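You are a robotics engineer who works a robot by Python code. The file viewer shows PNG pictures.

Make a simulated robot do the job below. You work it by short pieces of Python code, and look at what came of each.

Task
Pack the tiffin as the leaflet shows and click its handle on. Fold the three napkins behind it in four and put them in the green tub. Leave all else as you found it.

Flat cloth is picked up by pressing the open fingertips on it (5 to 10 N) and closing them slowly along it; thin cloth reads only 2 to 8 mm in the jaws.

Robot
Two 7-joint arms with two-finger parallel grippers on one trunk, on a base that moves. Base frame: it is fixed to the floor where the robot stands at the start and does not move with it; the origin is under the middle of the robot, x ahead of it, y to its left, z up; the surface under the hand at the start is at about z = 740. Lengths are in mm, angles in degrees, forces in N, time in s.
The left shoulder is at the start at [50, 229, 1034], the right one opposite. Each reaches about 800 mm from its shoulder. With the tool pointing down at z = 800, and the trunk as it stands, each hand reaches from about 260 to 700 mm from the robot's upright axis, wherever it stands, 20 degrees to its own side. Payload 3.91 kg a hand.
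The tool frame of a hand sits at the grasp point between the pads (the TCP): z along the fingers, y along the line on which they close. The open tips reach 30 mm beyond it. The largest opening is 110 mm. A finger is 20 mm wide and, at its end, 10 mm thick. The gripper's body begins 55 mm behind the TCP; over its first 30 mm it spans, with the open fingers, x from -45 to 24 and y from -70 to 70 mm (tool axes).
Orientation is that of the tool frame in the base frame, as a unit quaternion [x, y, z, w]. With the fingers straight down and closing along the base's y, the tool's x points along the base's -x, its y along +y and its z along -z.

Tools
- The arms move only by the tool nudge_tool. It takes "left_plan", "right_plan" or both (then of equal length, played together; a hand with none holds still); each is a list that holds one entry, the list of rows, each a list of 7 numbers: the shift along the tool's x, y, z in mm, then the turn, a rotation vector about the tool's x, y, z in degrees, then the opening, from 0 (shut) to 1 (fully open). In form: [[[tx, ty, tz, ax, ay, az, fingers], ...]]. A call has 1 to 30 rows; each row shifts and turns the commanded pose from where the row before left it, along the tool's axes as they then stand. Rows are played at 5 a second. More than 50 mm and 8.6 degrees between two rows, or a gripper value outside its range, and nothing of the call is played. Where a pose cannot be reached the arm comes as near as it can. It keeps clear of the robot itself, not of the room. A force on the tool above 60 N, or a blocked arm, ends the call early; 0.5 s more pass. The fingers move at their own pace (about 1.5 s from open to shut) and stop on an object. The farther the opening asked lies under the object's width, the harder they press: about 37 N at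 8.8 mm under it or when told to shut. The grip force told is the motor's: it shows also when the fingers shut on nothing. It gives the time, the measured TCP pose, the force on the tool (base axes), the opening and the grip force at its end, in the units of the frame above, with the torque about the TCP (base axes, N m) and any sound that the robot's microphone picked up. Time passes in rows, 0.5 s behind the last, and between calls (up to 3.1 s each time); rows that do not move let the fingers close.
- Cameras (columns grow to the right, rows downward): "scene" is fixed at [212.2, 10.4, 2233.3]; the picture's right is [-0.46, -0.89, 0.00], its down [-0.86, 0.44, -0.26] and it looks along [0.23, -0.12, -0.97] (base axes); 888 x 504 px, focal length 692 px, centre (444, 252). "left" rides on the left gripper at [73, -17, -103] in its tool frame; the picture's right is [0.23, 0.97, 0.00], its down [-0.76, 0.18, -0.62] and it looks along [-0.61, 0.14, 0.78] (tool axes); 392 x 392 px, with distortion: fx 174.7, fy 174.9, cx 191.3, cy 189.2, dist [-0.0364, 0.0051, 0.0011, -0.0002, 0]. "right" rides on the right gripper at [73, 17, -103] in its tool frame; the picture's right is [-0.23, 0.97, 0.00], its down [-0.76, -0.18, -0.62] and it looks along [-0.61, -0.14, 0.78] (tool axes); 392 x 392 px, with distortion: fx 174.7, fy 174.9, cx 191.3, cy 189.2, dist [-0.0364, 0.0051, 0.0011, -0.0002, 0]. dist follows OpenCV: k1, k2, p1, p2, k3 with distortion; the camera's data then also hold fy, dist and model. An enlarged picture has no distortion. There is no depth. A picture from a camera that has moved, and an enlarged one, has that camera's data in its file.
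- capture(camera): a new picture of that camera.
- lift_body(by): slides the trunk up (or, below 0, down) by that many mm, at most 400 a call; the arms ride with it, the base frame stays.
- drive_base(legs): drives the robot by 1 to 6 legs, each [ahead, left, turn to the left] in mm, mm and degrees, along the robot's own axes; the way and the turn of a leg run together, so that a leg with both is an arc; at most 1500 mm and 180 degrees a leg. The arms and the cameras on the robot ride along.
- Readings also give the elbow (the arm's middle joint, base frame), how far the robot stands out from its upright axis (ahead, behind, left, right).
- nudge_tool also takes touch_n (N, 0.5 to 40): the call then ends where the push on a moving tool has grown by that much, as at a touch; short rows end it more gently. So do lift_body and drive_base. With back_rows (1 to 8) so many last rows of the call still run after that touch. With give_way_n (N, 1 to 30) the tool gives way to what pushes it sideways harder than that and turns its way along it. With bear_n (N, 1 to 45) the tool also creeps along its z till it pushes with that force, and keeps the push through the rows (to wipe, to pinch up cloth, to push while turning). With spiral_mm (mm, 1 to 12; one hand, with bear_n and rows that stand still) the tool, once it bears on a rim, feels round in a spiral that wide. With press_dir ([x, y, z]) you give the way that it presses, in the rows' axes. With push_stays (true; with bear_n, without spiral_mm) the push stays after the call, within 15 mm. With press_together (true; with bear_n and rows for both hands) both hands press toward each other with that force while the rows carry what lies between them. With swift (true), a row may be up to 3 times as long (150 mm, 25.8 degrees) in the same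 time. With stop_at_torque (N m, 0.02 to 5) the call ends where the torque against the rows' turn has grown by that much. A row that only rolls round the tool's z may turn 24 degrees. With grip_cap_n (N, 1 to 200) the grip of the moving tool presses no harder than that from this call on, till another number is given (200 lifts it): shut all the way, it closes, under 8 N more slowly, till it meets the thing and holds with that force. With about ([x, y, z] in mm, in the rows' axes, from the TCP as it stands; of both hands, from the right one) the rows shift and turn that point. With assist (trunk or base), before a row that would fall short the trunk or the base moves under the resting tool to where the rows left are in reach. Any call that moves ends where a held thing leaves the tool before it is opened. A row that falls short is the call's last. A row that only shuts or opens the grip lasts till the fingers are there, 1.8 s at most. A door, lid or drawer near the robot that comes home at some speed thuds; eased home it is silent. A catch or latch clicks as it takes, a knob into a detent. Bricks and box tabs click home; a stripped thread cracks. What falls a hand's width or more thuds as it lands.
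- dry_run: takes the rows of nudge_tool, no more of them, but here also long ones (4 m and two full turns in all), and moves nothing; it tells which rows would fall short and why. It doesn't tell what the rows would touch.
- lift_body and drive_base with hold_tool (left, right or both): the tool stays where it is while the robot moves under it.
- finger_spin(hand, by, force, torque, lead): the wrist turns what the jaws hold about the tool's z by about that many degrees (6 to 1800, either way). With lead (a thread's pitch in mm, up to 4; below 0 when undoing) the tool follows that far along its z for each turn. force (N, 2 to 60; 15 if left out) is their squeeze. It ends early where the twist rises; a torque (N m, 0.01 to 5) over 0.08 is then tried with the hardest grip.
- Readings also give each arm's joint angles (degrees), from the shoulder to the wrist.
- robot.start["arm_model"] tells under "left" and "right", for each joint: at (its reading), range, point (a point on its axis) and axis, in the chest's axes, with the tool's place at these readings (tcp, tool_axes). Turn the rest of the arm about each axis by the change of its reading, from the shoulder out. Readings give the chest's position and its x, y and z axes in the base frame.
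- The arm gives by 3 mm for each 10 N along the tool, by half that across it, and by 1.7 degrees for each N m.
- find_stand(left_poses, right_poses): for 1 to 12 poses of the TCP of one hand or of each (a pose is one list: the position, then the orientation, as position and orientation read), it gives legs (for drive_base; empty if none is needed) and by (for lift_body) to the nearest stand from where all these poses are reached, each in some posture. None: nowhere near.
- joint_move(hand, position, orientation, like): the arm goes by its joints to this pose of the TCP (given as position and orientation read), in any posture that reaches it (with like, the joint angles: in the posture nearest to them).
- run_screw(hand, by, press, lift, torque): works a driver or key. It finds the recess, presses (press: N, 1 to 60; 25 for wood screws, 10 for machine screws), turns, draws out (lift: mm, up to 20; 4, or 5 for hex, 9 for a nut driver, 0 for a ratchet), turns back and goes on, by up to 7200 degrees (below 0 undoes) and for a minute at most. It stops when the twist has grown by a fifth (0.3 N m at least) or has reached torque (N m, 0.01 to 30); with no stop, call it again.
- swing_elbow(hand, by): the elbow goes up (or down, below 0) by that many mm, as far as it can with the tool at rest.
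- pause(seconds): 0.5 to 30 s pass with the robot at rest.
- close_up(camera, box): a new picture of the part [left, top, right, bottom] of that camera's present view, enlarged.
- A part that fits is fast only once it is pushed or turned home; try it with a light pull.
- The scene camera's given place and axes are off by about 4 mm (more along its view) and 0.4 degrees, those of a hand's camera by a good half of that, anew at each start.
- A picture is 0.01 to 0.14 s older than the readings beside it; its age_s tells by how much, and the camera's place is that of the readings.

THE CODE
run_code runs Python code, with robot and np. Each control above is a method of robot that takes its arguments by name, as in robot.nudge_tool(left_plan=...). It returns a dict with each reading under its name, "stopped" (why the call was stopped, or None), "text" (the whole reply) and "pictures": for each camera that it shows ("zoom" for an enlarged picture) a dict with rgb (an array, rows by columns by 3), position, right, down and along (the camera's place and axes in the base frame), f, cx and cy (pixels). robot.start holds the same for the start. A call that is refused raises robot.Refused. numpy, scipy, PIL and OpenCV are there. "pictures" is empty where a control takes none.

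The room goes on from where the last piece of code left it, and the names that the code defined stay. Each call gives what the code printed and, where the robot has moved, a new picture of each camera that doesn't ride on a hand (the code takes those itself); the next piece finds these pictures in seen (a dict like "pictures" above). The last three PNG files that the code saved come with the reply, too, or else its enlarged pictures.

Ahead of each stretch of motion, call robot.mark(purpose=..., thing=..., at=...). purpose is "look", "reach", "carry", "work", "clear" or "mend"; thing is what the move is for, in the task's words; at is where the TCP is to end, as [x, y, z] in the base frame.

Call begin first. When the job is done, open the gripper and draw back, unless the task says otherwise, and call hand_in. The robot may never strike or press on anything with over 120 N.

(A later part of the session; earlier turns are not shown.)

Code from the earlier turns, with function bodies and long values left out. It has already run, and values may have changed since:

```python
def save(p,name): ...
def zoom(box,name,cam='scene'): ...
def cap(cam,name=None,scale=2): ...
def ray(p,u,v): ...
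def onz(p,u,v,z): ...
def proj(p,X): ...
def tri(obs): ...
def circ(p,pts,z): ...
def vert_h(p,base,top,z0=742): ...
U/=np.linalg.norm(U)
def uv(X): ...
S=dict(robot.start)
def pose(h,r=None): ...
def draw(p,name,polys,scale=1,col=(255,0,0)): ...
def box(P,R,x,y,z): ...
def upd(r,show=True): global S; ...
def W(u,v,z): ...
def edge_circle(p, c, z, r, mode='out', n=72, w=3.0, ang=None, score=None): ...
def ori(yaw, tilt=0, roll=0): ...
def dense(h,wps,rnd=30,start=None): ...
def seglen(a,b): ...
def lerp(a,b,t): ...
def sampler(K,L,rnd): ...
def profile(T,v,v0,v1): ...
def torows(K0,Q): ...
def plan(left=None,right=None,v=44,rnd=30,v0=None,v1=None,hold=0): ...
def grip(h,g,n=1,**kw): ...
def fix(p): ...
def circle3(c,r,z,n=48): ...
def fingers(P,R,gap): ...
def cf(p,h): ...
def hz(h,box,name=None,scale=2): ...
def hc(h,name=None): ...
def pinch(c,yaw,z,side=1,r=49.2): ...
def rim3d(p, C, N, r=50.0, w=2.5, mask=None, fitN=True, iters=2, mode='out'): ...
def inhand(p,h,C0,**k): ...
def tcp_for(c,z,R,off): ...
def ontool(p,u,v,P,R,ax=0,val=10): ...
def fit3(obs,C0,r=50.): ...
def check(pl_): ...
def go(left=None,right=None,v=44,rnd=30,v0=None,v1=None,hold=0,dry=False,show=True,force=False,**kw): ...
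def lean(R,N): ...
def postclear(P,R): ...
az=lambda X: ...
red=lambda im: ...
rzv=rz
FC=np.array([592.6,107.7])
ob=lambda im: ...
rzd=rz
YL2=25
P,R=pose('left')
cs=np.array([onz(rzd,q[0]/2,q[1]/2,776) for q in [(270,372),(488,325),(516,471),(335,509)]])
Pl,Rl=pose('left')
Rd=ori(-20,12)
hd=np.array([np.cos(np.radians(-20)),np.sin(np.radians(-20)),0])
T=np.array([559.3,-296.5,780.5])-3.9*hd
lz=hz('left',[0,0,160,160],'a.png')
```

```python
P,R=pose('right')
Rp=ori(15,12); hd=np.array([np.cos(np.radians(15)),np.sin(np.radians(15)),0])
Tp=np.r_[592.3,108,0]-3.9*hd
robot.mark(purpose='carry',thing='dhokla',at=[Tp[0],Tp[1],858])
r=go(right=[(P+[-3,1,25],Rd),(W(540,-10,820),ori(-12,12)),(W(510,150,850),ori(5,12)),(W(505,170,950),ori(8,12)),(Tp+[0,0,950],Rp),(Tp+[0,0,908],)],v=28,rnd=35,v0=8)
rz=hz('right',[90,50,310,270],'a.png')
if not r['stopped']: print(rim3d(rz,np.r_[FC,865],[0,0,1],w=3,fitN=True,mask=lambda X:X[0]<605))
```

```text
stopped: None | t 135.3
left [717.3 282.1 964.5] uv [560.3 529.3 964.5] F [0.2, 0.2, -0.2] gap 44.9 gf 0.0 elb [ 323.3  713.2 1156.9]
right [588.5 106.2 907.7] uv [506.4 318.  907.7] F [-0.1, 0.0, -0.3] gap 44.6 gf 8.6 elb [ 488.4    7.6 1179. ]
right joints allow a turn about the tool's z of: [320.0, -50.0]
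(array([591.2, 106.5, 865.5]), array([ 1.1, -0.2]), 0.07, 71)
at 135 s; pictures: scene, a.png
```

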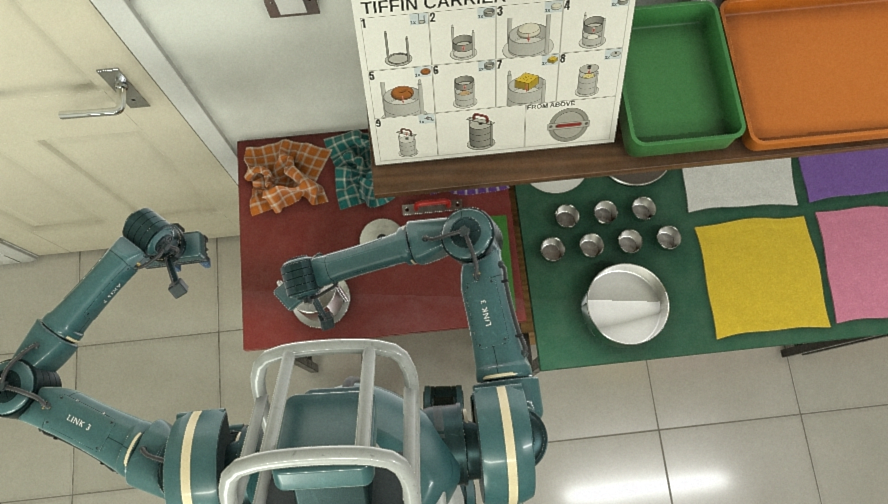

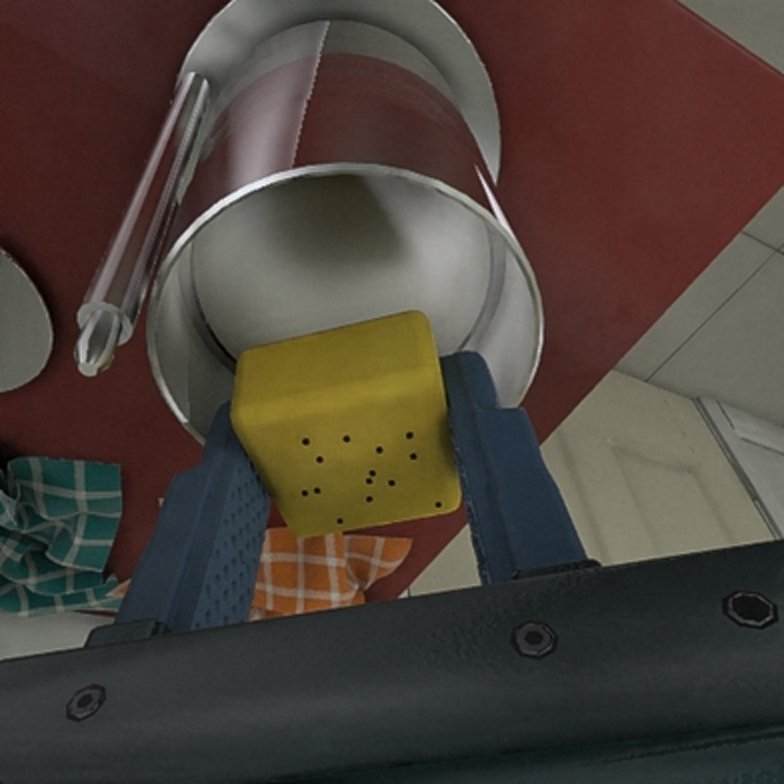

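```python
Tp=np.r_[591.4,106.7,0]-3.9*hd
r=go(right=[(Tp+[0,0,875],Rp)],v=14,show=False)
r=go(right=[(Tp+[0,0,856],Rp)],v=4,v1=3,touch_n=1.5)
P,R=pose('right')
robot.mark(purpose='clear',thing='dhokla',at=[P[0],P[1],945])
r=grip('right',0.46,grip_cap_n=4)
r=go(right=[(P+[0,0,42],Rp)],v=14,v0=5,hold=1)
rz=hz('right',[90,50,310,270],'a.png')
print(rim3d(rz,np.r_[FC,865],[0,0,1],w=3,fitN=True,mask=lambda X:X[0]<605))
```

```text
stopped: stopped in row 6 (right hand): the force on the tool changed by as much as was asked; the commanded pose now lies on the row's line, as far along as the tool got | t 138.4
left [717.2 282.1 964.4] uv [560.3 529.2 964.4] F [0.3, 0.2, -0.3] gap 44.9 gf 0.0 elb [ 323.3  713.2 1156.9]
right [587.6 105.9 861.1] uv [505.7 317.4 861.1] F [0.3, 0.0, 0.7] gap 44.6 gf 9.1 elb [ 487.1   11.3 1151.9]
right joints allow a turn about the tool's z of: [320.0, -60.0] stopped in row 6 (right hand): the force on the tool changed by as much as was asked; the commanded pose now lies on the row's line, as far along as the tool got
stopped: None | t 139.0
left [717.4 282.1 964.5] uv [560.4 529.3 964.5] F [0.2, 0.1, -0.3] gap 44.9 gf 0.0 elb [ 323.3  713.2 1156.9]
right [587.6 105.8 861.1] uv [505.8 317.3 861.1] F [0.3, 0.1, 0.4] gap 50.6 gf 0.1 elb [ 487.1   11.3 1151.9]
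right joints allow a turn about the tool's z of: [320.0, -60.0]
stopped: None | t 140.5
left [717.3 282.1 964.5] uv [560.3 529.3 964.5] F [0.4, 0.2, -0.3] gap 44.9 gf 0.0 elb [ 323.3  713.2 1156.9]
right [587.2 106.3 903. ] uv [505.2 317.6 903. ] F [-0.3, 0.0, 0.0] gap 50.6 gf 0.0 elb [ 488.8    6.7 1177.1]
right joints allow a turn about the tool's z of: [320.0, -50.0]
(array([591.6, 106.5, 865.9]), array([1.1, 0. ]), 0.06, 68)
at 141 s; pictures: scene, a.png
```

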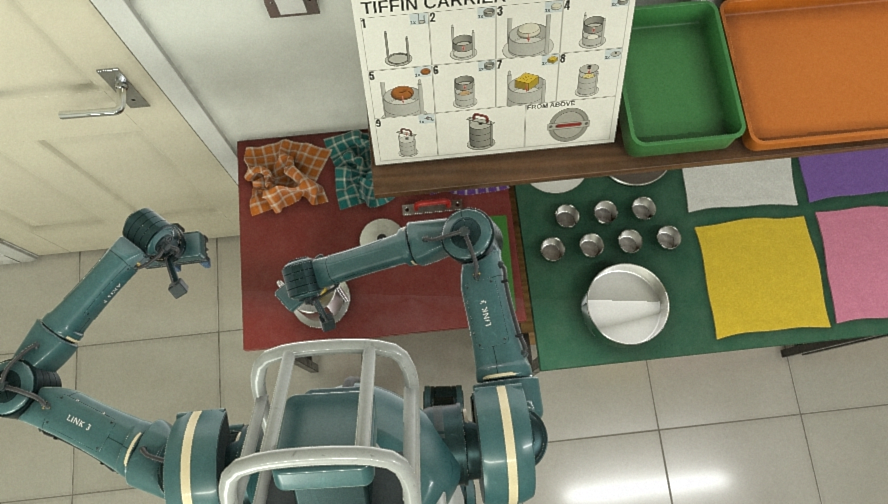

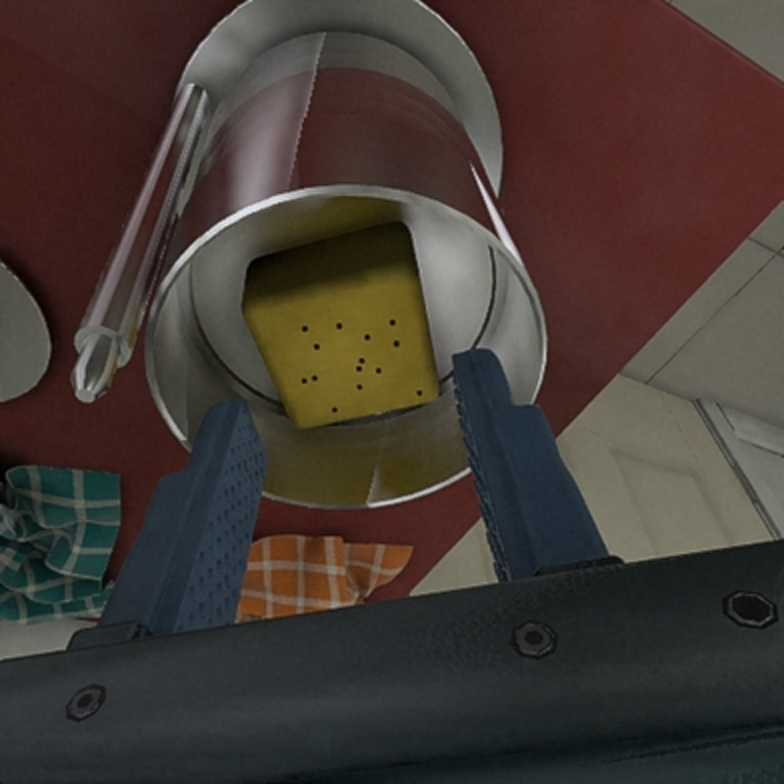

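```python
P,R=pose('right')
Rl_=ori(-22,8)
K=np.array([648,-72.5,0])
robot.mark(purpose='reach',thing='lid',at=[645,-71,785])
r=go(right=[(P+[0,0,42],Rp,0.44),(W(520,200,940),ori(-5,10),0.4),(W(560,175,850),Rl_,0.38),(K+[-8,3,818],)],rnd=30,v0=14,v=40)
rz=hz('right',[100,70,280,250],'a.png')
for z in (749,751,753): print(z,edge_circle(rz,K[:2],z,50,w=5))
```

```text
stopped: None | t 143.2
left [717.3 282.1 964.5] uv [560.3 529.3 964.5] F [0.3, 0.4, -0.5] gap 44.9 gf 0.1 elb [ 323.3  713.2 1156.9]
right [641.  -69.8 818.2] uv [620.8 174.3 818.2] F [0.2, 0.1, -0.3] gap 41.6 gf 0.0 elb [ 480.2  -76.4 1129. ]
right joints allow a turn about the tool's z of: [310.0, -60.0]
749 (array([650.8, -73.2]), 50.24, 0.15, 56)
751 (array([649.8, -72.5]), 49.63, 0.16, 61)
753 (array([648.7, -71.8]), 48.99, 0.14, 58)
at 143 s; pictures: scene, a.png
```

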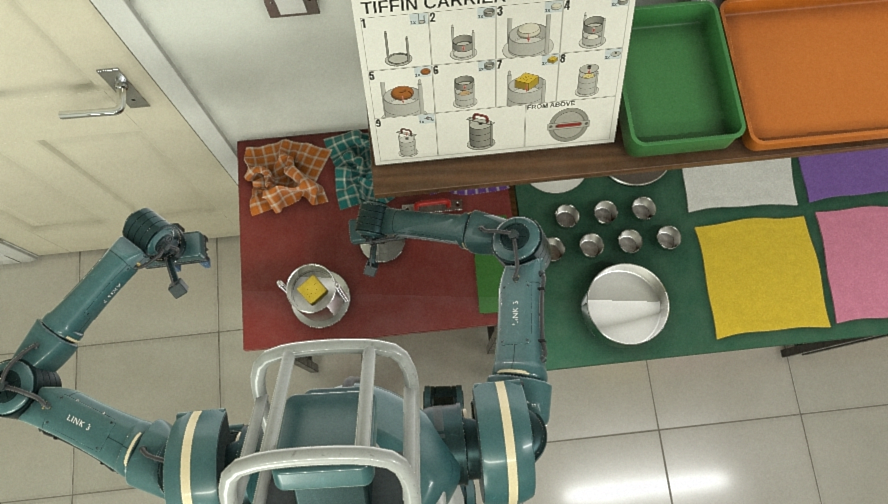

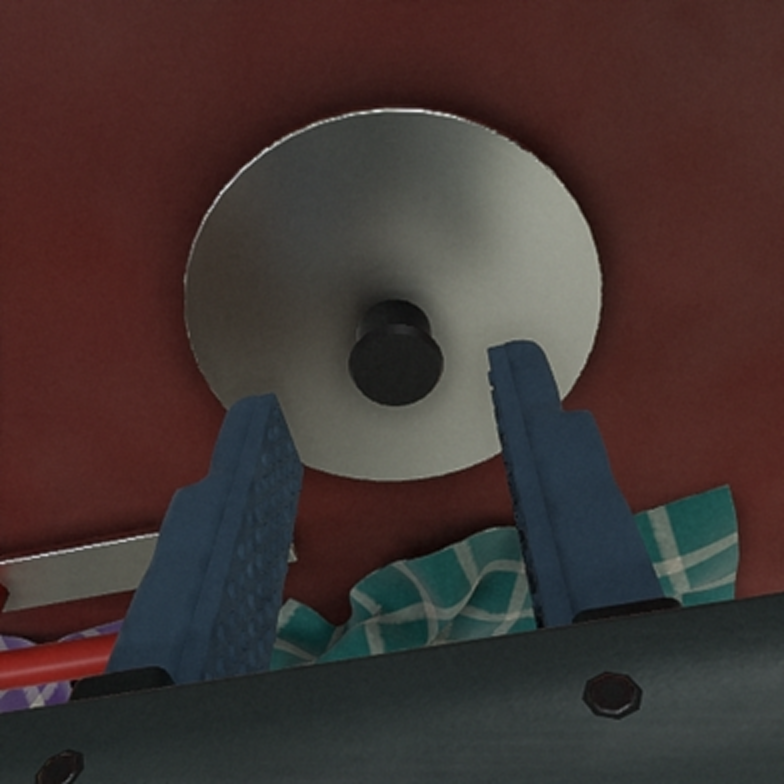

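```python
for z in (764,767,770): print(z,circ(rz,[(348/2,361/2),(444/2,361/2),(396/2,406/2)],z))
hd=np.array([np.cos(np.radians(-22)),np.sin(np.radians(-22)),0])
T=np.array([650.3,-72.9,783.5])-hd*(783.5-765)*np.tan(np.radians(8))
r=go(right=[(T-Rl_[:,2]*15,Rl_,0.33),(T,)],v=14,v1=4,rnd=6,show=False)
r=grip('right',0.0,grip_cap_n=200)
P,R=pose('right')
rz=hz('right',[80,70,300,290],'a.png')
def lidpose(p,C0,fitN=True):
    P,R=pose('right')
    return rim3d(p,C0,[0,0,1],w=3,fitN=fitN,iters=3,mask=lambda X:(R.T@(X-P))[0]>3)
o=lidpose(rz,[650.3,-72.9,750]); print(o, R.T@(o[0]-P))
```

```text
764 (array([651.2, -73.2]), np.float64(11.2), array([-0.,  0., -0.]))
767 (array([649.5, -72.1]), np.float64(11.0), array([-0.,  0., -0.]))
770 (array([647.7, -71. ]), np.float64(10.7), array([-0.,  0., -0.]))
stopped: None | t 145.3
left [717.2 282.2 964.5] uv [560.2 529.3 964.5] F [0.2, 0.3, -0.5] gap 44.9 gf 0.0 elb [ 323.3  713.2 1156.9]
right [647.2 -71.5 784. ] uv [627.2 175.  784. ] F [0.1, -0.3, 2.5] gap 19.8 gf 37.0 elb [ 477.1  -63.5 1108.1]
right joints allow a turn about the tool's z of: [310.0, -60.0]
(array([650.5, -73.8, 750.2]), array([0.2, 0.1]), 0.08, 58) [ 0.8 -1.  34.1]
at 145 s; pictures: scene, a.png
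```

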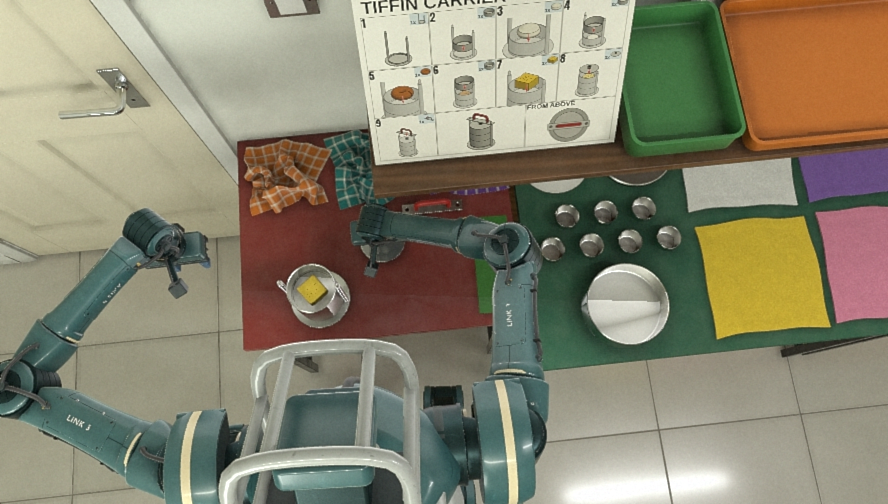

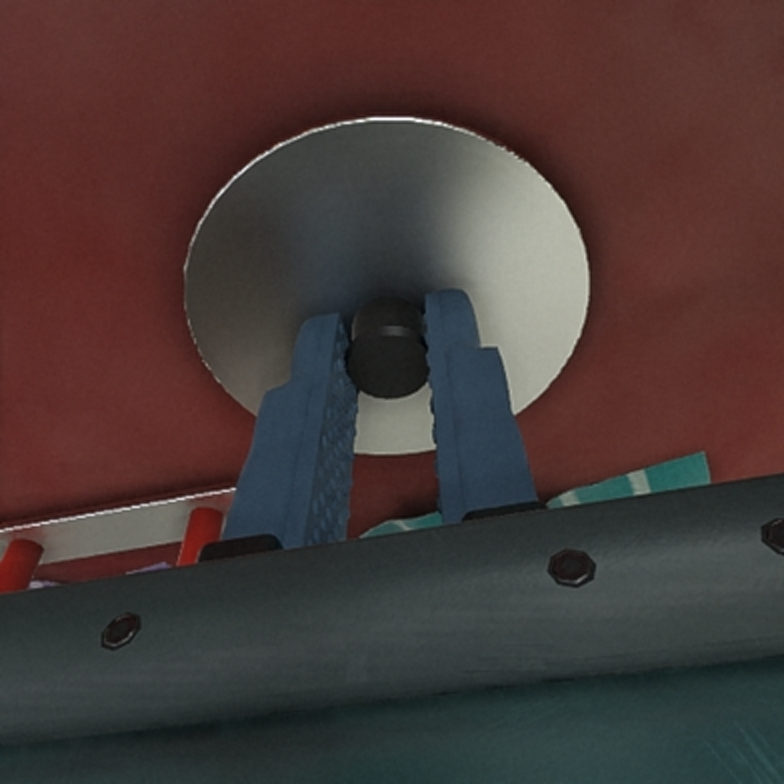

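```python
LO=R.T@(o[0]-P)
Tl=np.r_[591.8,107,915]-Rl_@LO
robot.mark(purpose='carry',thing='lid',at=[Tl[0],Tl[1],901])
r=go(right=[(P+[0,0,30],Rl_),(W(560,190,850),),(W(540,200,958),),(Tl+[0,0,9],),(Tl,)],v=30,rnd=30,v0=8)
rz=hz('right',[80,70,300,290],'a.png')
P,R=pose('right')
o=lidpose(rz,P+R@LO); print(o, R.T@(o[0]-P))
```

```text
stopped: None | t 148.7
left [717.3 282.  964.5] uv [560.4 529.2 964.5] F [0.1, 0.4, -0.5] gap 44.9 gf 0.0 elb [ 323.4  713.1 1154.9]
right [589.1 109.5 947.8] uv [505.8 321.3 947.8] F [0.4, 0.0, -0.5] gap 19.8 gf 37.4 elb [ 485.9   27.3 1197.1]
right joints allow a turn about the tool's z of: [270.0, -80.0]
(array([592.5, 107.3, 912.8]), array([2.1, 0.4]), 0.1, 58) [ 1.  -0.6 35.2]
at 149 s; pictures: scene, a.png
```

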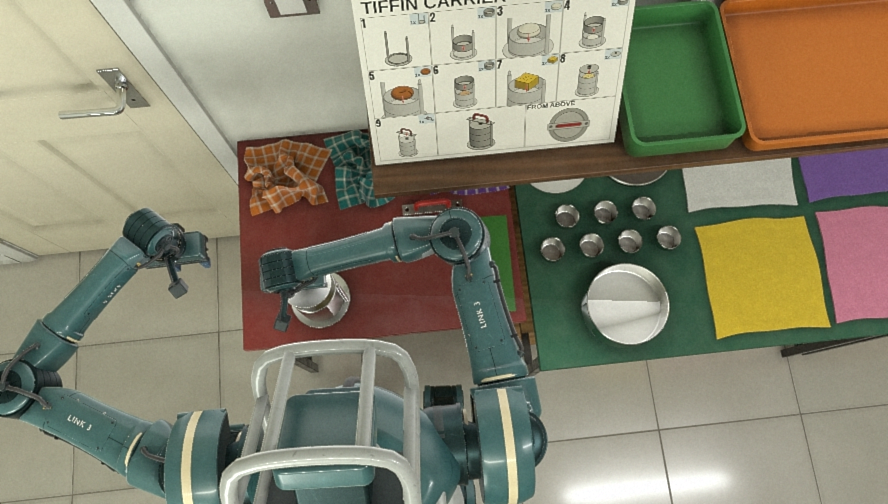

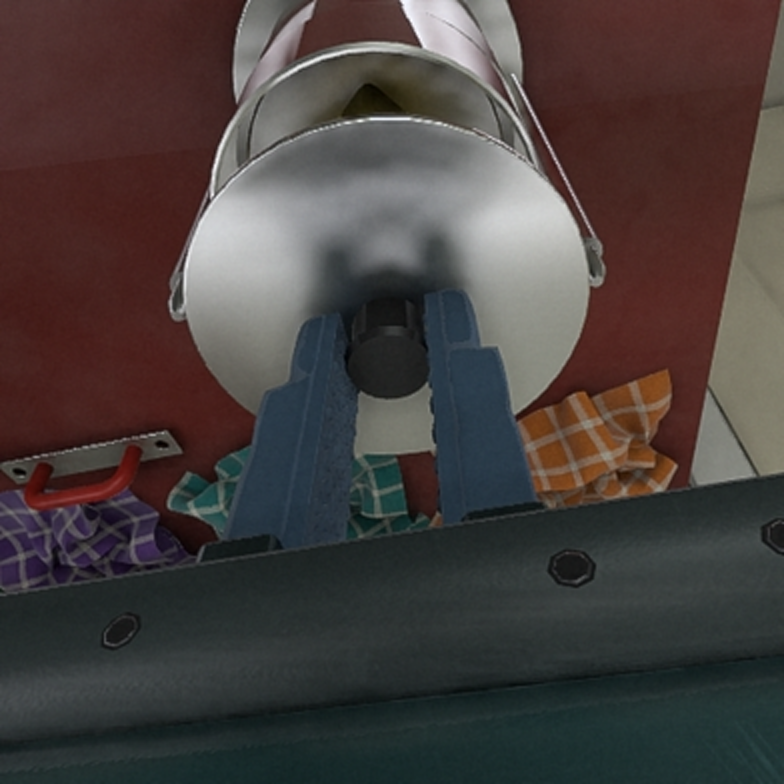

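```python
rzz=hz('right',[115,70,260,190],'b.png')
print(rim3d(rzz,[591.5,106.6,865.5],[0,0,1],w=2,fitN=False,iters=3,mask=lambda X:105<az(X)<225))
for z in (864,866): print(z,edge_circle(rzz,[591.5,106.6],z,50,w=2,ang=np.r_[105:225:2]))
for z in (898,900): print(onz(rz,177/2,317/2,z),onz(rz,598/2,283/2,z))
```

```text
(array([588.3, 111.7, 887.7]), array([0., 0.]), 0.34, 40)
864 (array([598.4, 104.5]), 56.53, 0.35, 46)
866 (array([596.8, 105.2]), 55.25, 0.21, 36)
[565.1  54.9 898. ] [624.6 155.  898. ]
[564.4  56.4 900. ] [623.  155.1 900. ]
at 149 s; pictures: b.png
```

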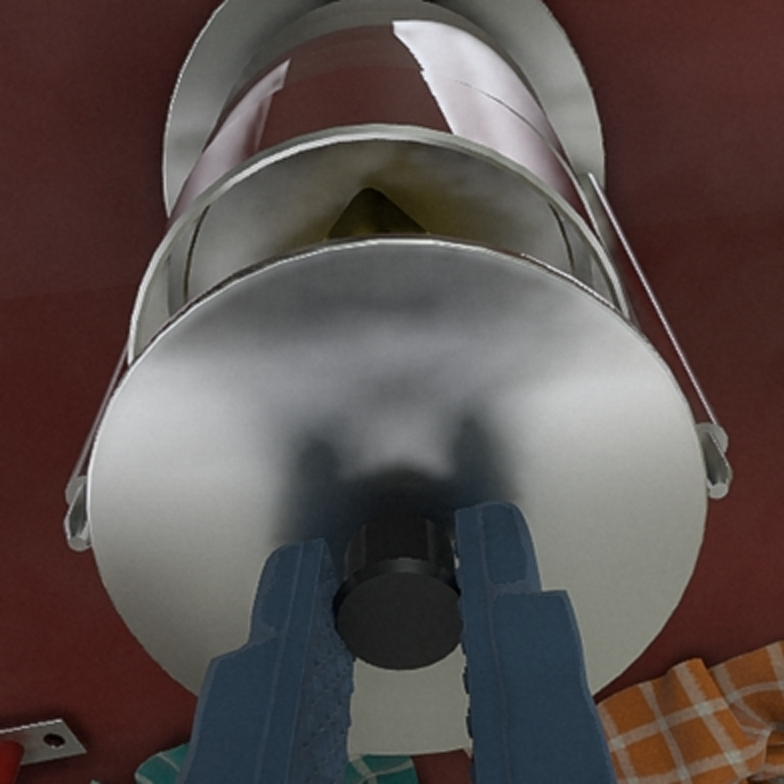

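```python
pts=np.array([(131,328),(160,240),(230,168),(300,135),(385,123),(470,140),(550,196),(610,268)])/2
for z in (864,866,868): print(z,circ(rzz,pts,z))
for z in (898,900,902):
    a=onz(rzz,79/2,543/2,z);b=onz(rzz,719/2,491/2,z);print(z,a,b,(a+b)/2,np.linalg.norm(a-b),np.degrees(np.arctan2(*(b-a)[[1,0]])))
print(lidpose(rzz,o[0],fitN=False))
draw(rzz,'b.png',[circle3([592.5,106.3],50,865.5),circle3(o[0][:2],50,o[0][2])],2)
```

```text
864 (array([590.4, 105.3]), np.float64(49.7), array([-0.2,  0.2,  0. , -0. ,  0.1,  0.2, -0.7,  0.4]))
866 (array([589.6, 105.9]), np.float64(49.2), array([-0.2,  0.2,  0. , -0. ,  0.1,  0.2, -0.7,  0.4]))
868 (array([588.7, 106.6]), np.float64(48.6), array([-0.2,  0.2,  0. , -0. ,  0.1,  0.2, -0.7,  0.4]))
898 [565.1  55.5 898. ] [624.1 154.9 898. ] [594.6 105.2 898. ] 115.61410746174118 59.320125515755116
900 [564.4  57.  900. ] [622.5 155.  900. ] [593.5 106.  900. ] 113.96242886658038 59.32012551575513
902 [563.7  58.5 902. ] [621.  155.1 902. ] [592.3 106.8 902. ] 112.31075027141961 59.32012551575513
(array([592.5, 107.3, 914.2]), array([0., 0.]), 0.11, 58)
at 149 s; pictures: b.png
```

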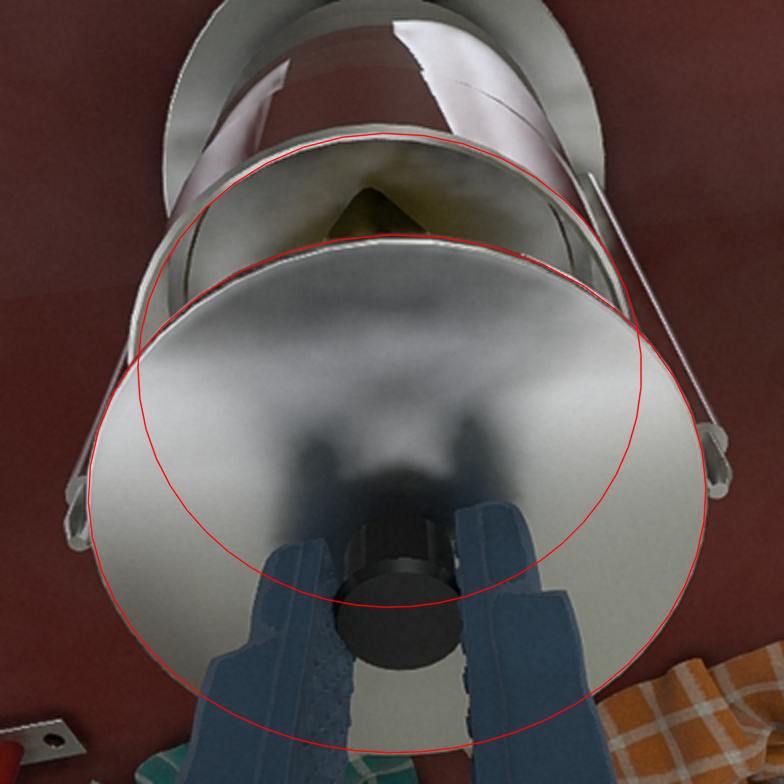

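```python
T=P+[-1.6,-1.8,0]
r=go(right=[(T+[0,0,-6],Rl_),(np.r_[T[:2],913],)],v=7,rnd=3,touch_n=3)
rzz=hz('right',[115,70,260,190],'b.png')
P,R=pose('right')
o=lidpose(rzz,P+R@LO,fitN=False);print(o)
```

```text
stopped: None | t 150.6
left [717.4 282.1 964.5] uv [560.4 529.3 964.5] F [0.3, 0.4, -0.4] gap 44.9 gf 0.0 elb [ 323.4  713.1 1154.9]
right [587.2 107.4 912.9] uv [504.8 318.6 912.9] F [0.4, -0.4, -0.1] gap 19.8 gf 36.7 elb [ 486.6   28.5 1177.8]
right joints allow a turn about the tool's z of: [260.0, -90.0]
(array([590.8, 105.2, 879.1]), array([0., 0.]), 0.15, 58)
at 151 s; pictures: scene, b.png
```

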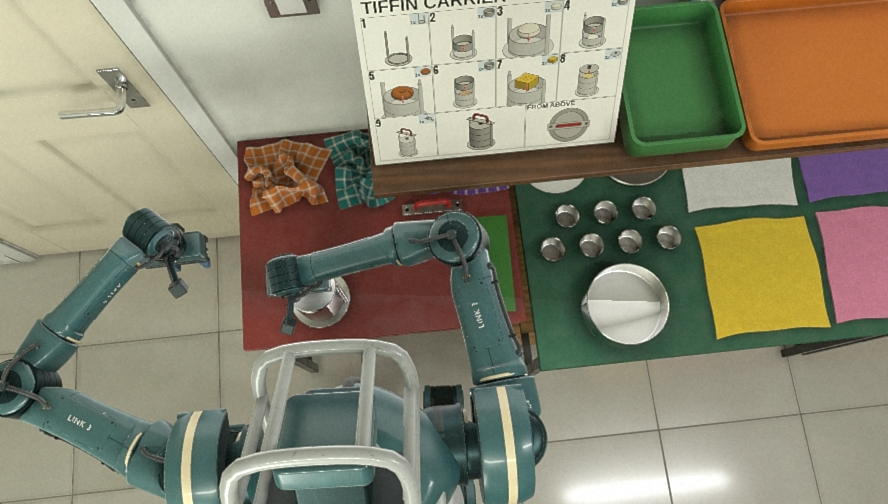

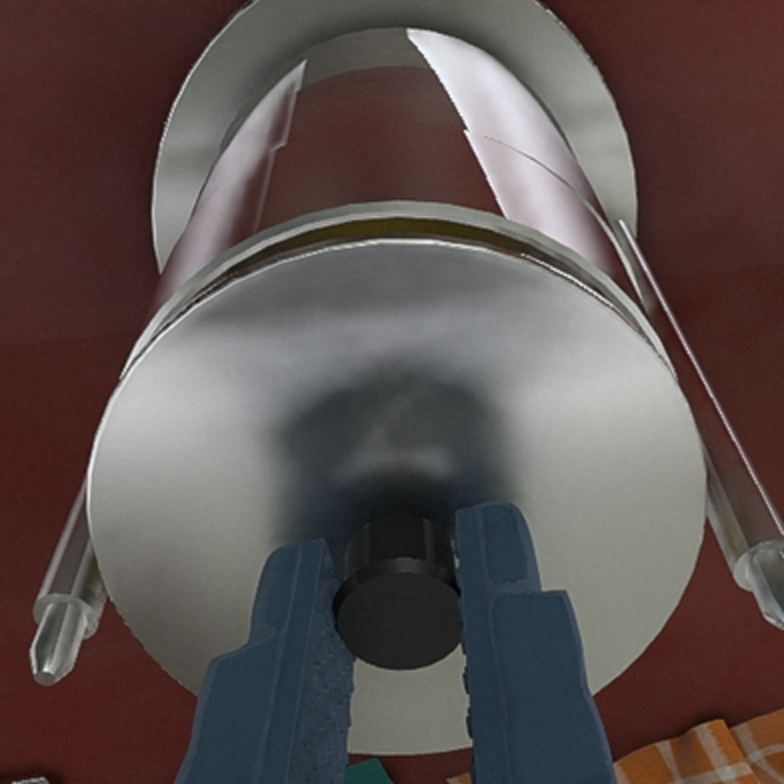

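```python
pts=np.array([(135,345),(180,285),(250,235),(320,209),(400,201),(480,211),(560,247),(630,303)])/2
for z in (864,866): print(z,circ(rzz,pts,z))
r=go(right=[(np.r_[P[:2]+[0.3,0.4],895],Rl_)],v=3,v0=3,v1=2,touch_n=3)
rzz=hz('right',[115,70,260,190],'b.png')
P,R=pose('right')
o=lidpose(rzz,P+R@LO,fitN=True);print(o)
lz=hz('left',[0,0,110,110],'a.png')
```

```text
864 (array([591.1, 105. ]), np.float64(50.0), array([-0.1,  0. ,  0. ,  0.1, -0. ,  0. , -0.2,  0.1]))
866 (array([590. , 105.7]), np.float64(49.3), array([-0.1,  0. ,  0. ,  0.1, -0. ,  0. , -0.2,  0.1]))
stopped: stopped in row 6 (right hand): the force on the tool changed by as much as was asked; the commanded pose now lies on the row's line, as far along as the tool got | t 152.4
left [717.2 282.2 964.4] uv [560.2 529.3 964.4] F [0.0, 0.1, -0.3] gap 44.9 gf 0.0 elb [ 323.4  713.1 1154.9]
right [587.3 108.4 900.9] uv [504.5 319.6 900.9] F [0.5, 0.0, 0.6] gap 19.8 gf 37.0 elb [ 485.7   30.2 1171.1]
right joints allow a turn about the tool's z of: [280.0, -90.0] stopped in row 6 (right hand): the force on the tool changed by as much as was asked; the commanded pose now lies on the row's line, as far along as the tool got
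(array([590.8, 106.2, 866.6]), array([ 1.8, -0.1]), 0.1, 58)
at 152 s; pictures: scene, b.png, a.png
```

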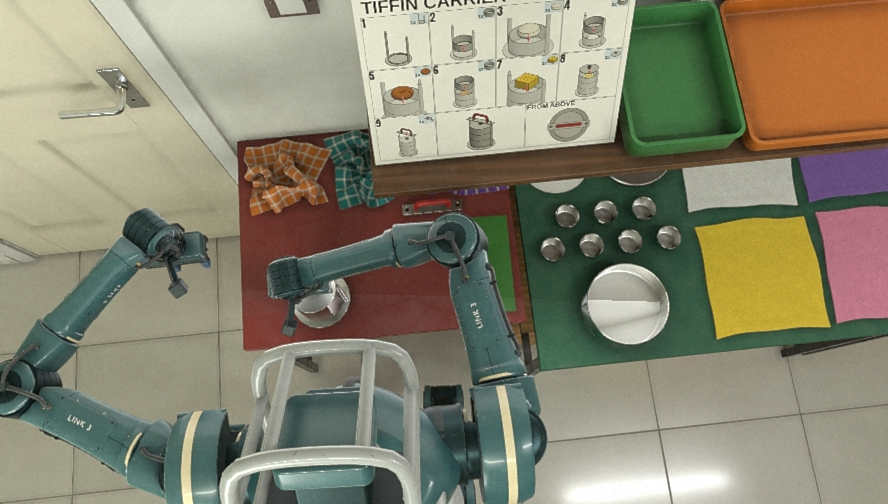

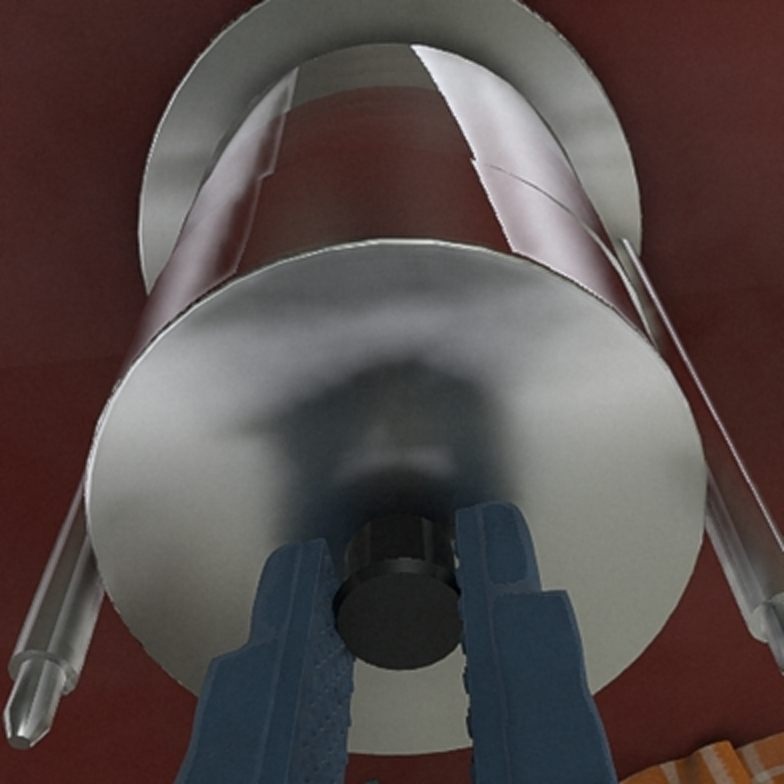

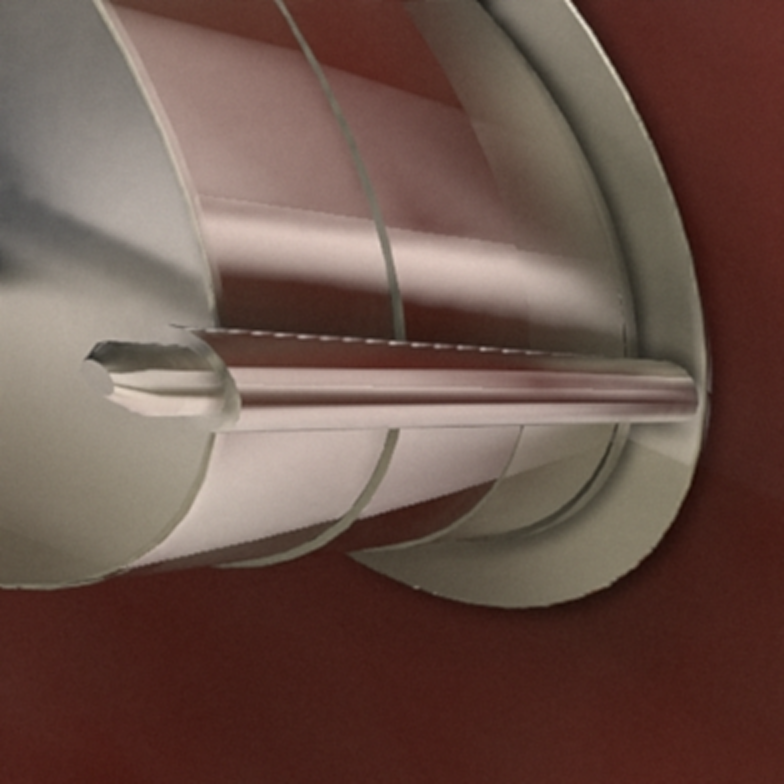

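```python
zh=fix(zoom([398,190,470,222],'a.png'))
rh=hz('right',[60,190,150,250],'b.png')
pr=hc('right','c.png')
```

```text
at 152 s; pictures: a.png, b.png, c.png
```

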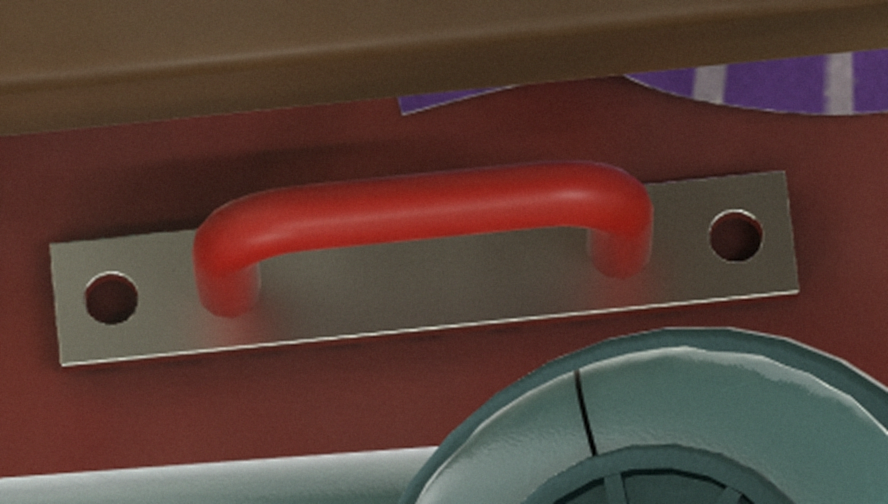

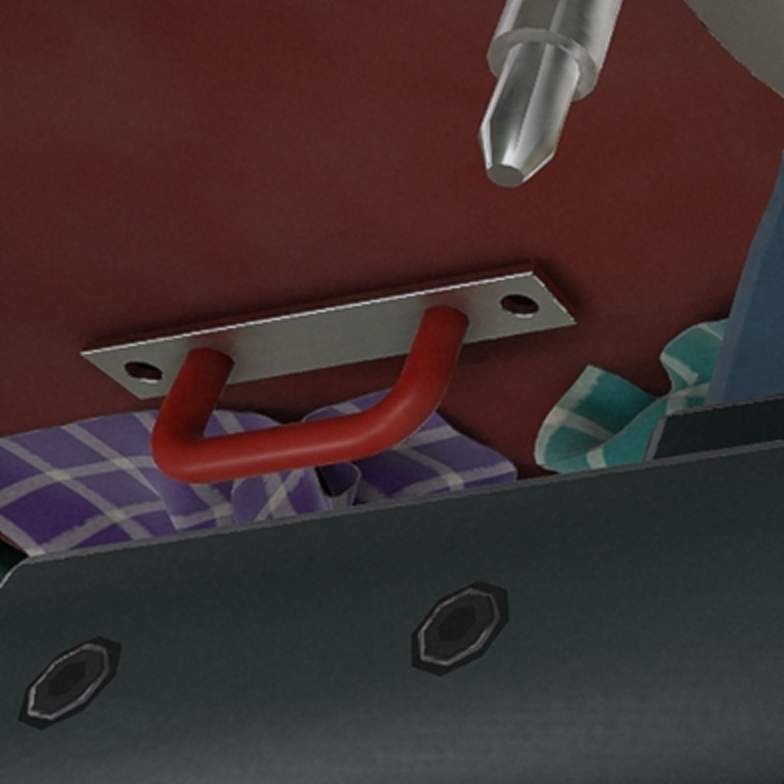

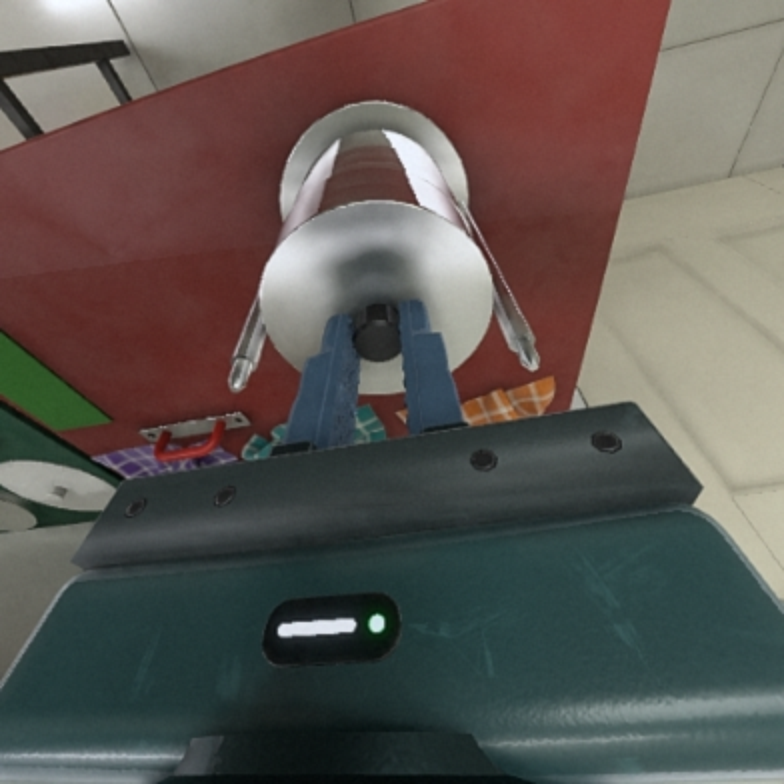

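```python
h1=onz(zh,111,298,748);h2=onz(zh,736,236,748);print(h1,h2,np.linalg.norm(h1-h2),np.degrees(np.arctan2(*(h1-h2)[[1,0]])),'hole d',np.linalg.norm(onz(zh,84,298,748)-onz(zh,138,298,748)))
print(tri([(zh,111,298),(rh,518/2,304/2)]),tri([(zh,736,236),(rh,143/2,371/2)]))
HC=(h1+h2)/2;print(HC,uv(HC))
print('tube',tri([(zh,420,208),(rh,285/2,452/2)]))
B=HC;o_,d_=ray(zh,420,208);t=((B[:2]-o_[:2])@U[:2])/(d_[:2]@U[:2]);print(o_+d_*t)
o_,d_=ray(rh,285/2,452/2);t=((B[:2]-o_[:2])@U[:2])/(d_[:2]@U[:2]);print(o_+d_*t)
pt=hz('right',[100,150,290,220],'a.png')
```

```text
[ 685.2 -153.3  748. ] [ 643.4 -260.6  748. ] 115.19859194894667 68.68372835603239 hole d 9.893769800884982
(array([ 684.9, -153.3,  748. ]), [0.3, 0.3]) (array([ 642.9, -260.6,  747.8]), [0.5, 0.5])
[ 664.3 -206.9  748. ] [693.5  55.8 748. ]
tube (array([ 664.2, -206.3,  783. ]), [0.6, 0.6])
[ 664.4 -206.8  780.8]
[ 664.7 -206.   783.3]
at 152 s; pictures: a.png
```

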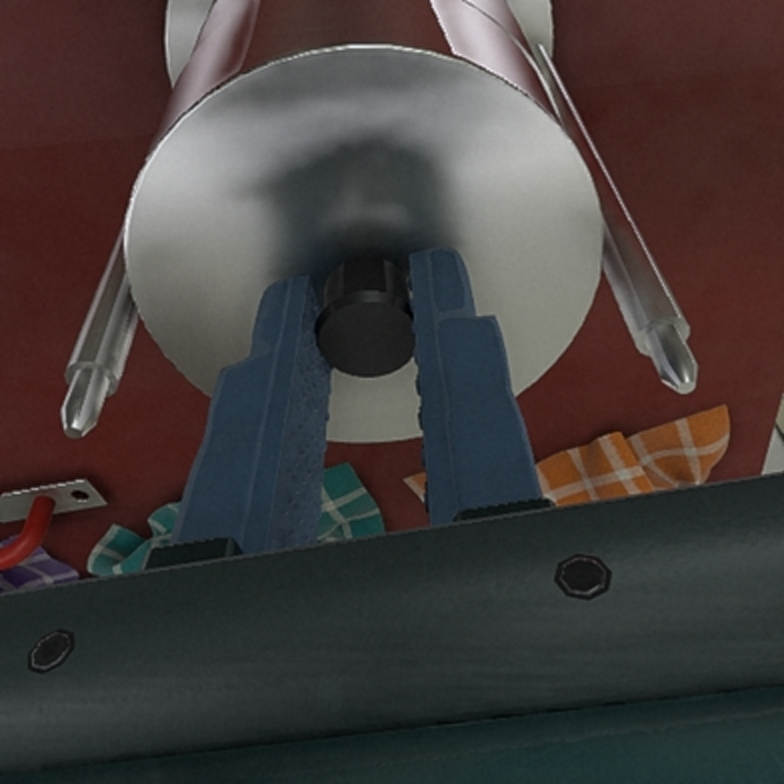

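```python
for z in (898,900,902):
    a=onz(pt,76/2,433/2,z);b=onz(pt,686/2,388/2,z);print(z,a,b,(a+b)/2,round(np.linalg.norm(a-b),1),round(np.degrees(np.arctan2(*(b-a)[[1,0]])),2))
P,R=pose('right')
robot.mark(purpose='clear',thing='lid',at=[P[0],P[1],945])
r=grip('right',0.3)
YH=-111.3
robot.mark(purpose='reach',thing='handle',at=[664.3,-206.9,779])
r=go(right=[(P+[0,0,48],Rl_,0.3),(W(515,170,945),ori(-60)),(W(530,60,835),ori(YH),0.3)],rnd=30,v0=12,v=44)
lz=hz('left',[0,0,110,110],'a.png')
r=upd(robot.lift_body(by=-200,hold_tool='both'))
print(S['right_joint angles'],S['left_joint angles'],S['chest position'])
pr=hc('right','b.png')
```

```text
898 [566.1  54.4 898. ] [625.3 154.4 898. ] [595.7 104.4 898. ] 116.2 59.4
900 [565.   56.6 900. ] [622.9 154.5 900. ] [593.9 105.5 900. ] 113.7 59.4
902 [563.8  58.8 902. ] [620.5 154.5 902. ] [592.2 106.7 902. ] 111.2 59.4
stopped: None | t 153.0
left [717.3 282.1 964.5] uv [560.3 529.3 964.5] F [0.2, 0.4, -0.3] gap 44.9 gf 0.1 elb [ 323.4  713.1 1154.9]
right [587.3 108.4 901. ] uv [504.5 319.6 901. ] F [0.2, 0.2, 0.3] gap 32.9 gf 0.0 elb [ 485.7   30.2 1171.1]
right joints allow a turn about the tool's z of: [280.0, -90.0]
stopped: None | t 156.5
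left [717.3 282.1 964.5] uv [560.3 529.3 964.5] F [0.1, 0.5, -0.4] gap 44.9 gf 0.0 elb [ 323.4  713.1 1154.9]
right [ 513.1 -142.7  833.2] uv [529.3  59.  833.2] F [-0.2, 0.3, 0.1] gap 32.9 gf 0.0 elb [ 427.5 -200.  1139. ]
right joints allow a turn about the tool's z of: [190.0, -150.0]
stopped: None | t 160.2
left [717.  282.4 964.9] uv [560.  529.4 964.9] F [0.4, 0.3, -0.1] gap 44.9 gf 0.1 elb [ 347.3  696.7 1024.1]
right [ 513.  -142.3  834.9] uv [529.1  59.3 834.9] F [0.0, -0.2, -0.1] gap 32.9 gf 0.1 elb [ 411.1 -218.3 1032. ]

[103.6, 43.9, -97.3, 115.1, -80.1, 87.5, -19.8] [103.1, 59.1, -74.7, 98.0, -78.7, 115.2, -135.9] [197.6, 147.4, 979.1]
at 160 s; pictures: scene, a.png, b.png
```

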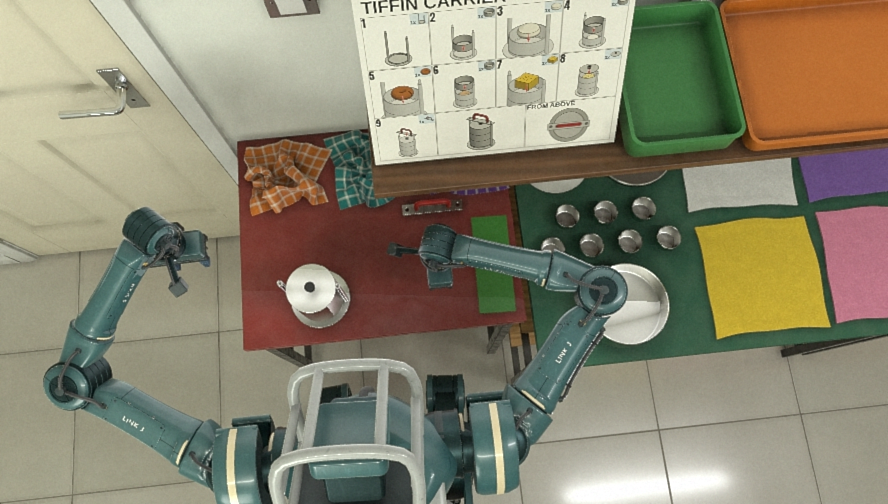

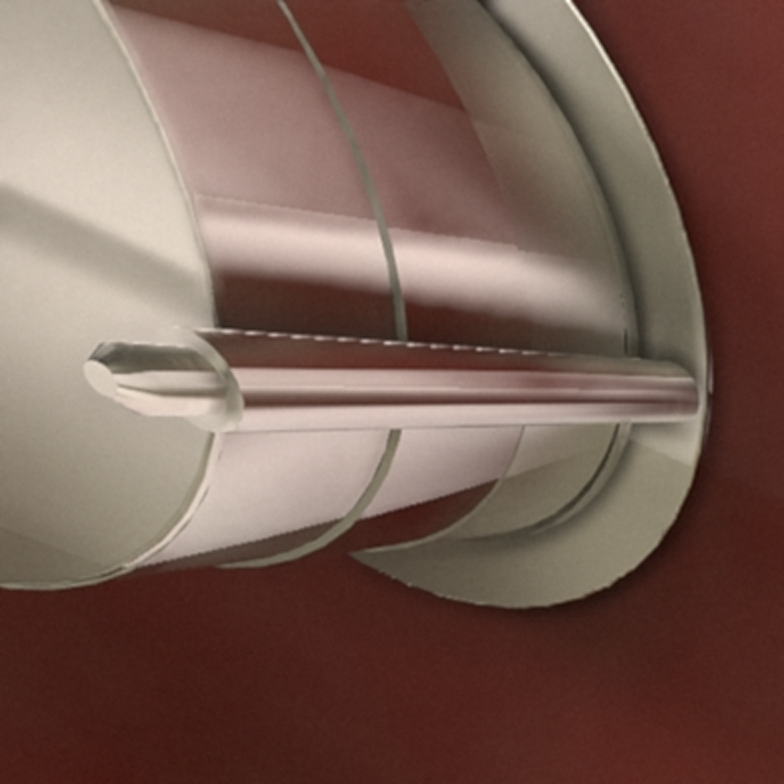

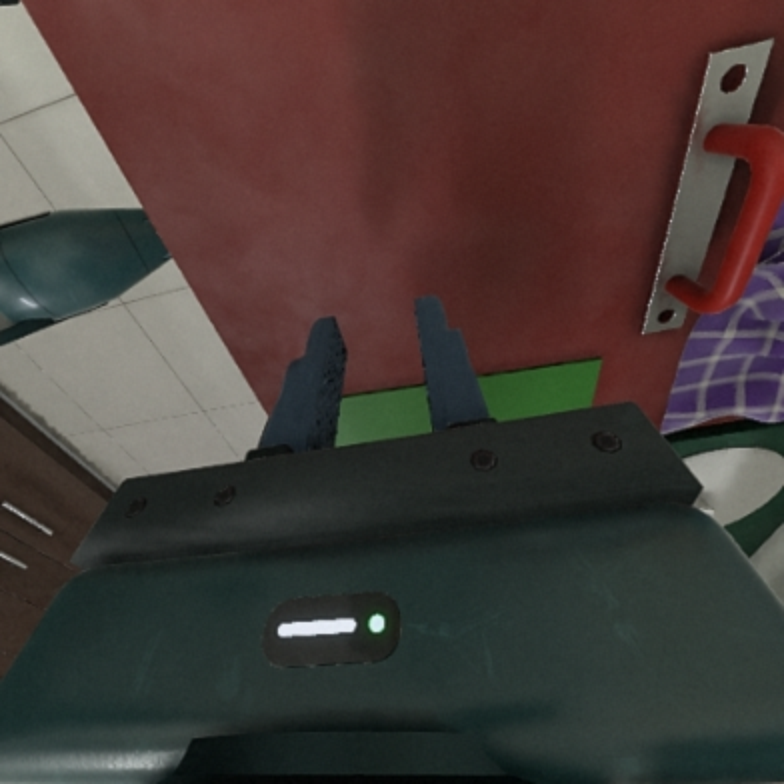

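```python
go(right=[([664.3,-206.9,824],ori(YH)),([664.3,-206.9,780],),(W(530,100,830),),([594,106,950],ori(-120.6)),([594,106,915],)],dry=True,rnd=2)
r=go(right=[(W(640,57,824),ori(YH),0.3),([664.3,-206.9,823],)],v=32,v1=8)
rz=hz('right',[110,60,270,240],'a.png')
print(S['right_joint angles'])
```

```text
18 rows; every row is in reach
stopped: None | t 162.2
left [717.  282.3 964.4] uv [560.  529.3 964.4] F [0.2, 0.6, -0.1] gap 44.9 gf 0.0 elb [ 346.3  696.6 1024.1]
right [ 664.1 -206.6  822. ] uv [693.2  56.  822. ] F [0.2, -0.1, 0.2] gap 32.9 gf 0.0 elb [ 463.5 -136.9 1015.2]
right joints allow a turn about the tool's z of: [220.0, -120.0]
[97.6, 26.3, -96.9, 70.5, -82.4, 89.3, -47.0]
at 162 s; pictures: scene, a.png
```

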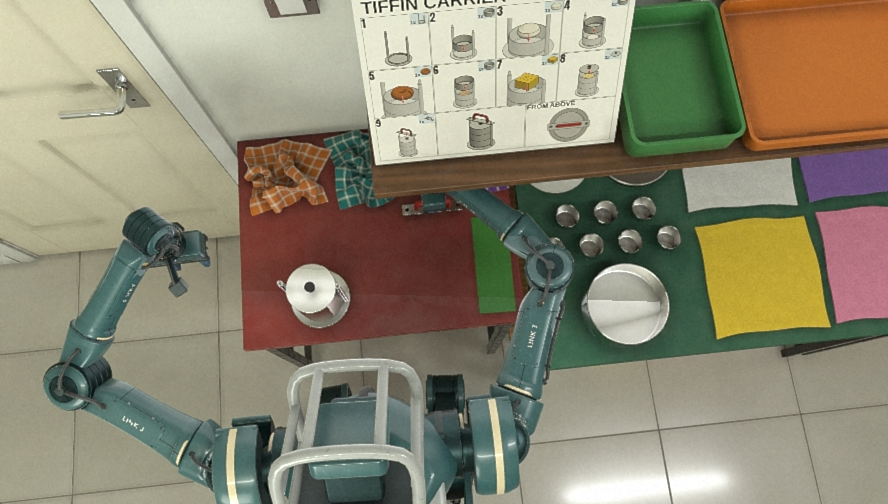

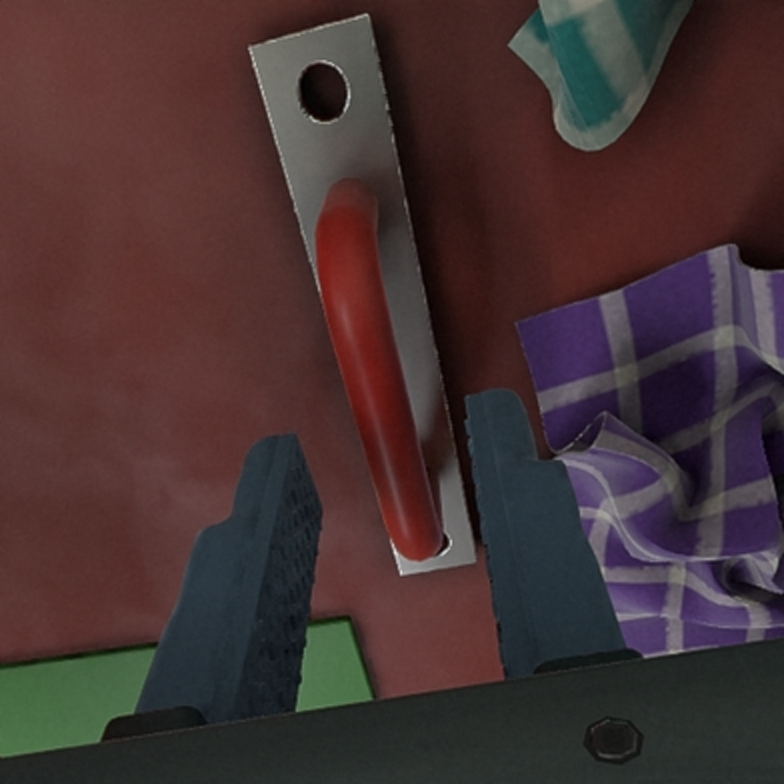

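```python
for z in (745,747,749):
    c=np.array([onz(rz,q[0]/2,q[1]/2,z) for q in [(250,48),(368,14),(475,563),(400,574)]])
    a=(c[0]+c[1])/2;b=(c[2]+c[3])/2
    print(z,c.mean(0),round(np.linalg.norm(a-b),1),round(np.linalg.norm(c[0]-c[1]),1),round(np.degrees(np.arctan2(*(a-b)[[1,0]])),2),'hole',onz(rz,324.5/2,92/2,z))
c=np.array([onz(zh,*q,748) for q in [(50,244),(62,365),(798,293),(785,171)]]);print(np.linalg.norm((c[0]+c[1]-c[2]-c[3])/2),np.linalg.norm(c[0]-c[1]))
```

```text
745 [ 662.2 -207.   745. ] 138.0 24.0 68.31 hole [ 684.1 -152.6  745. ]
747 [ 662.7 -206.3  747. ] 136.4 23.8 68.31 hole [ 684.4 -152.5  747. ]
749 [ 663.2 -205.6  749. ] 134.9 23.5 68.31 hole [ 684.7 -152.4  749. ]
135.55183125498348 23.482611058089095
at 162 s; pictures: none, as the robot has not moved
```

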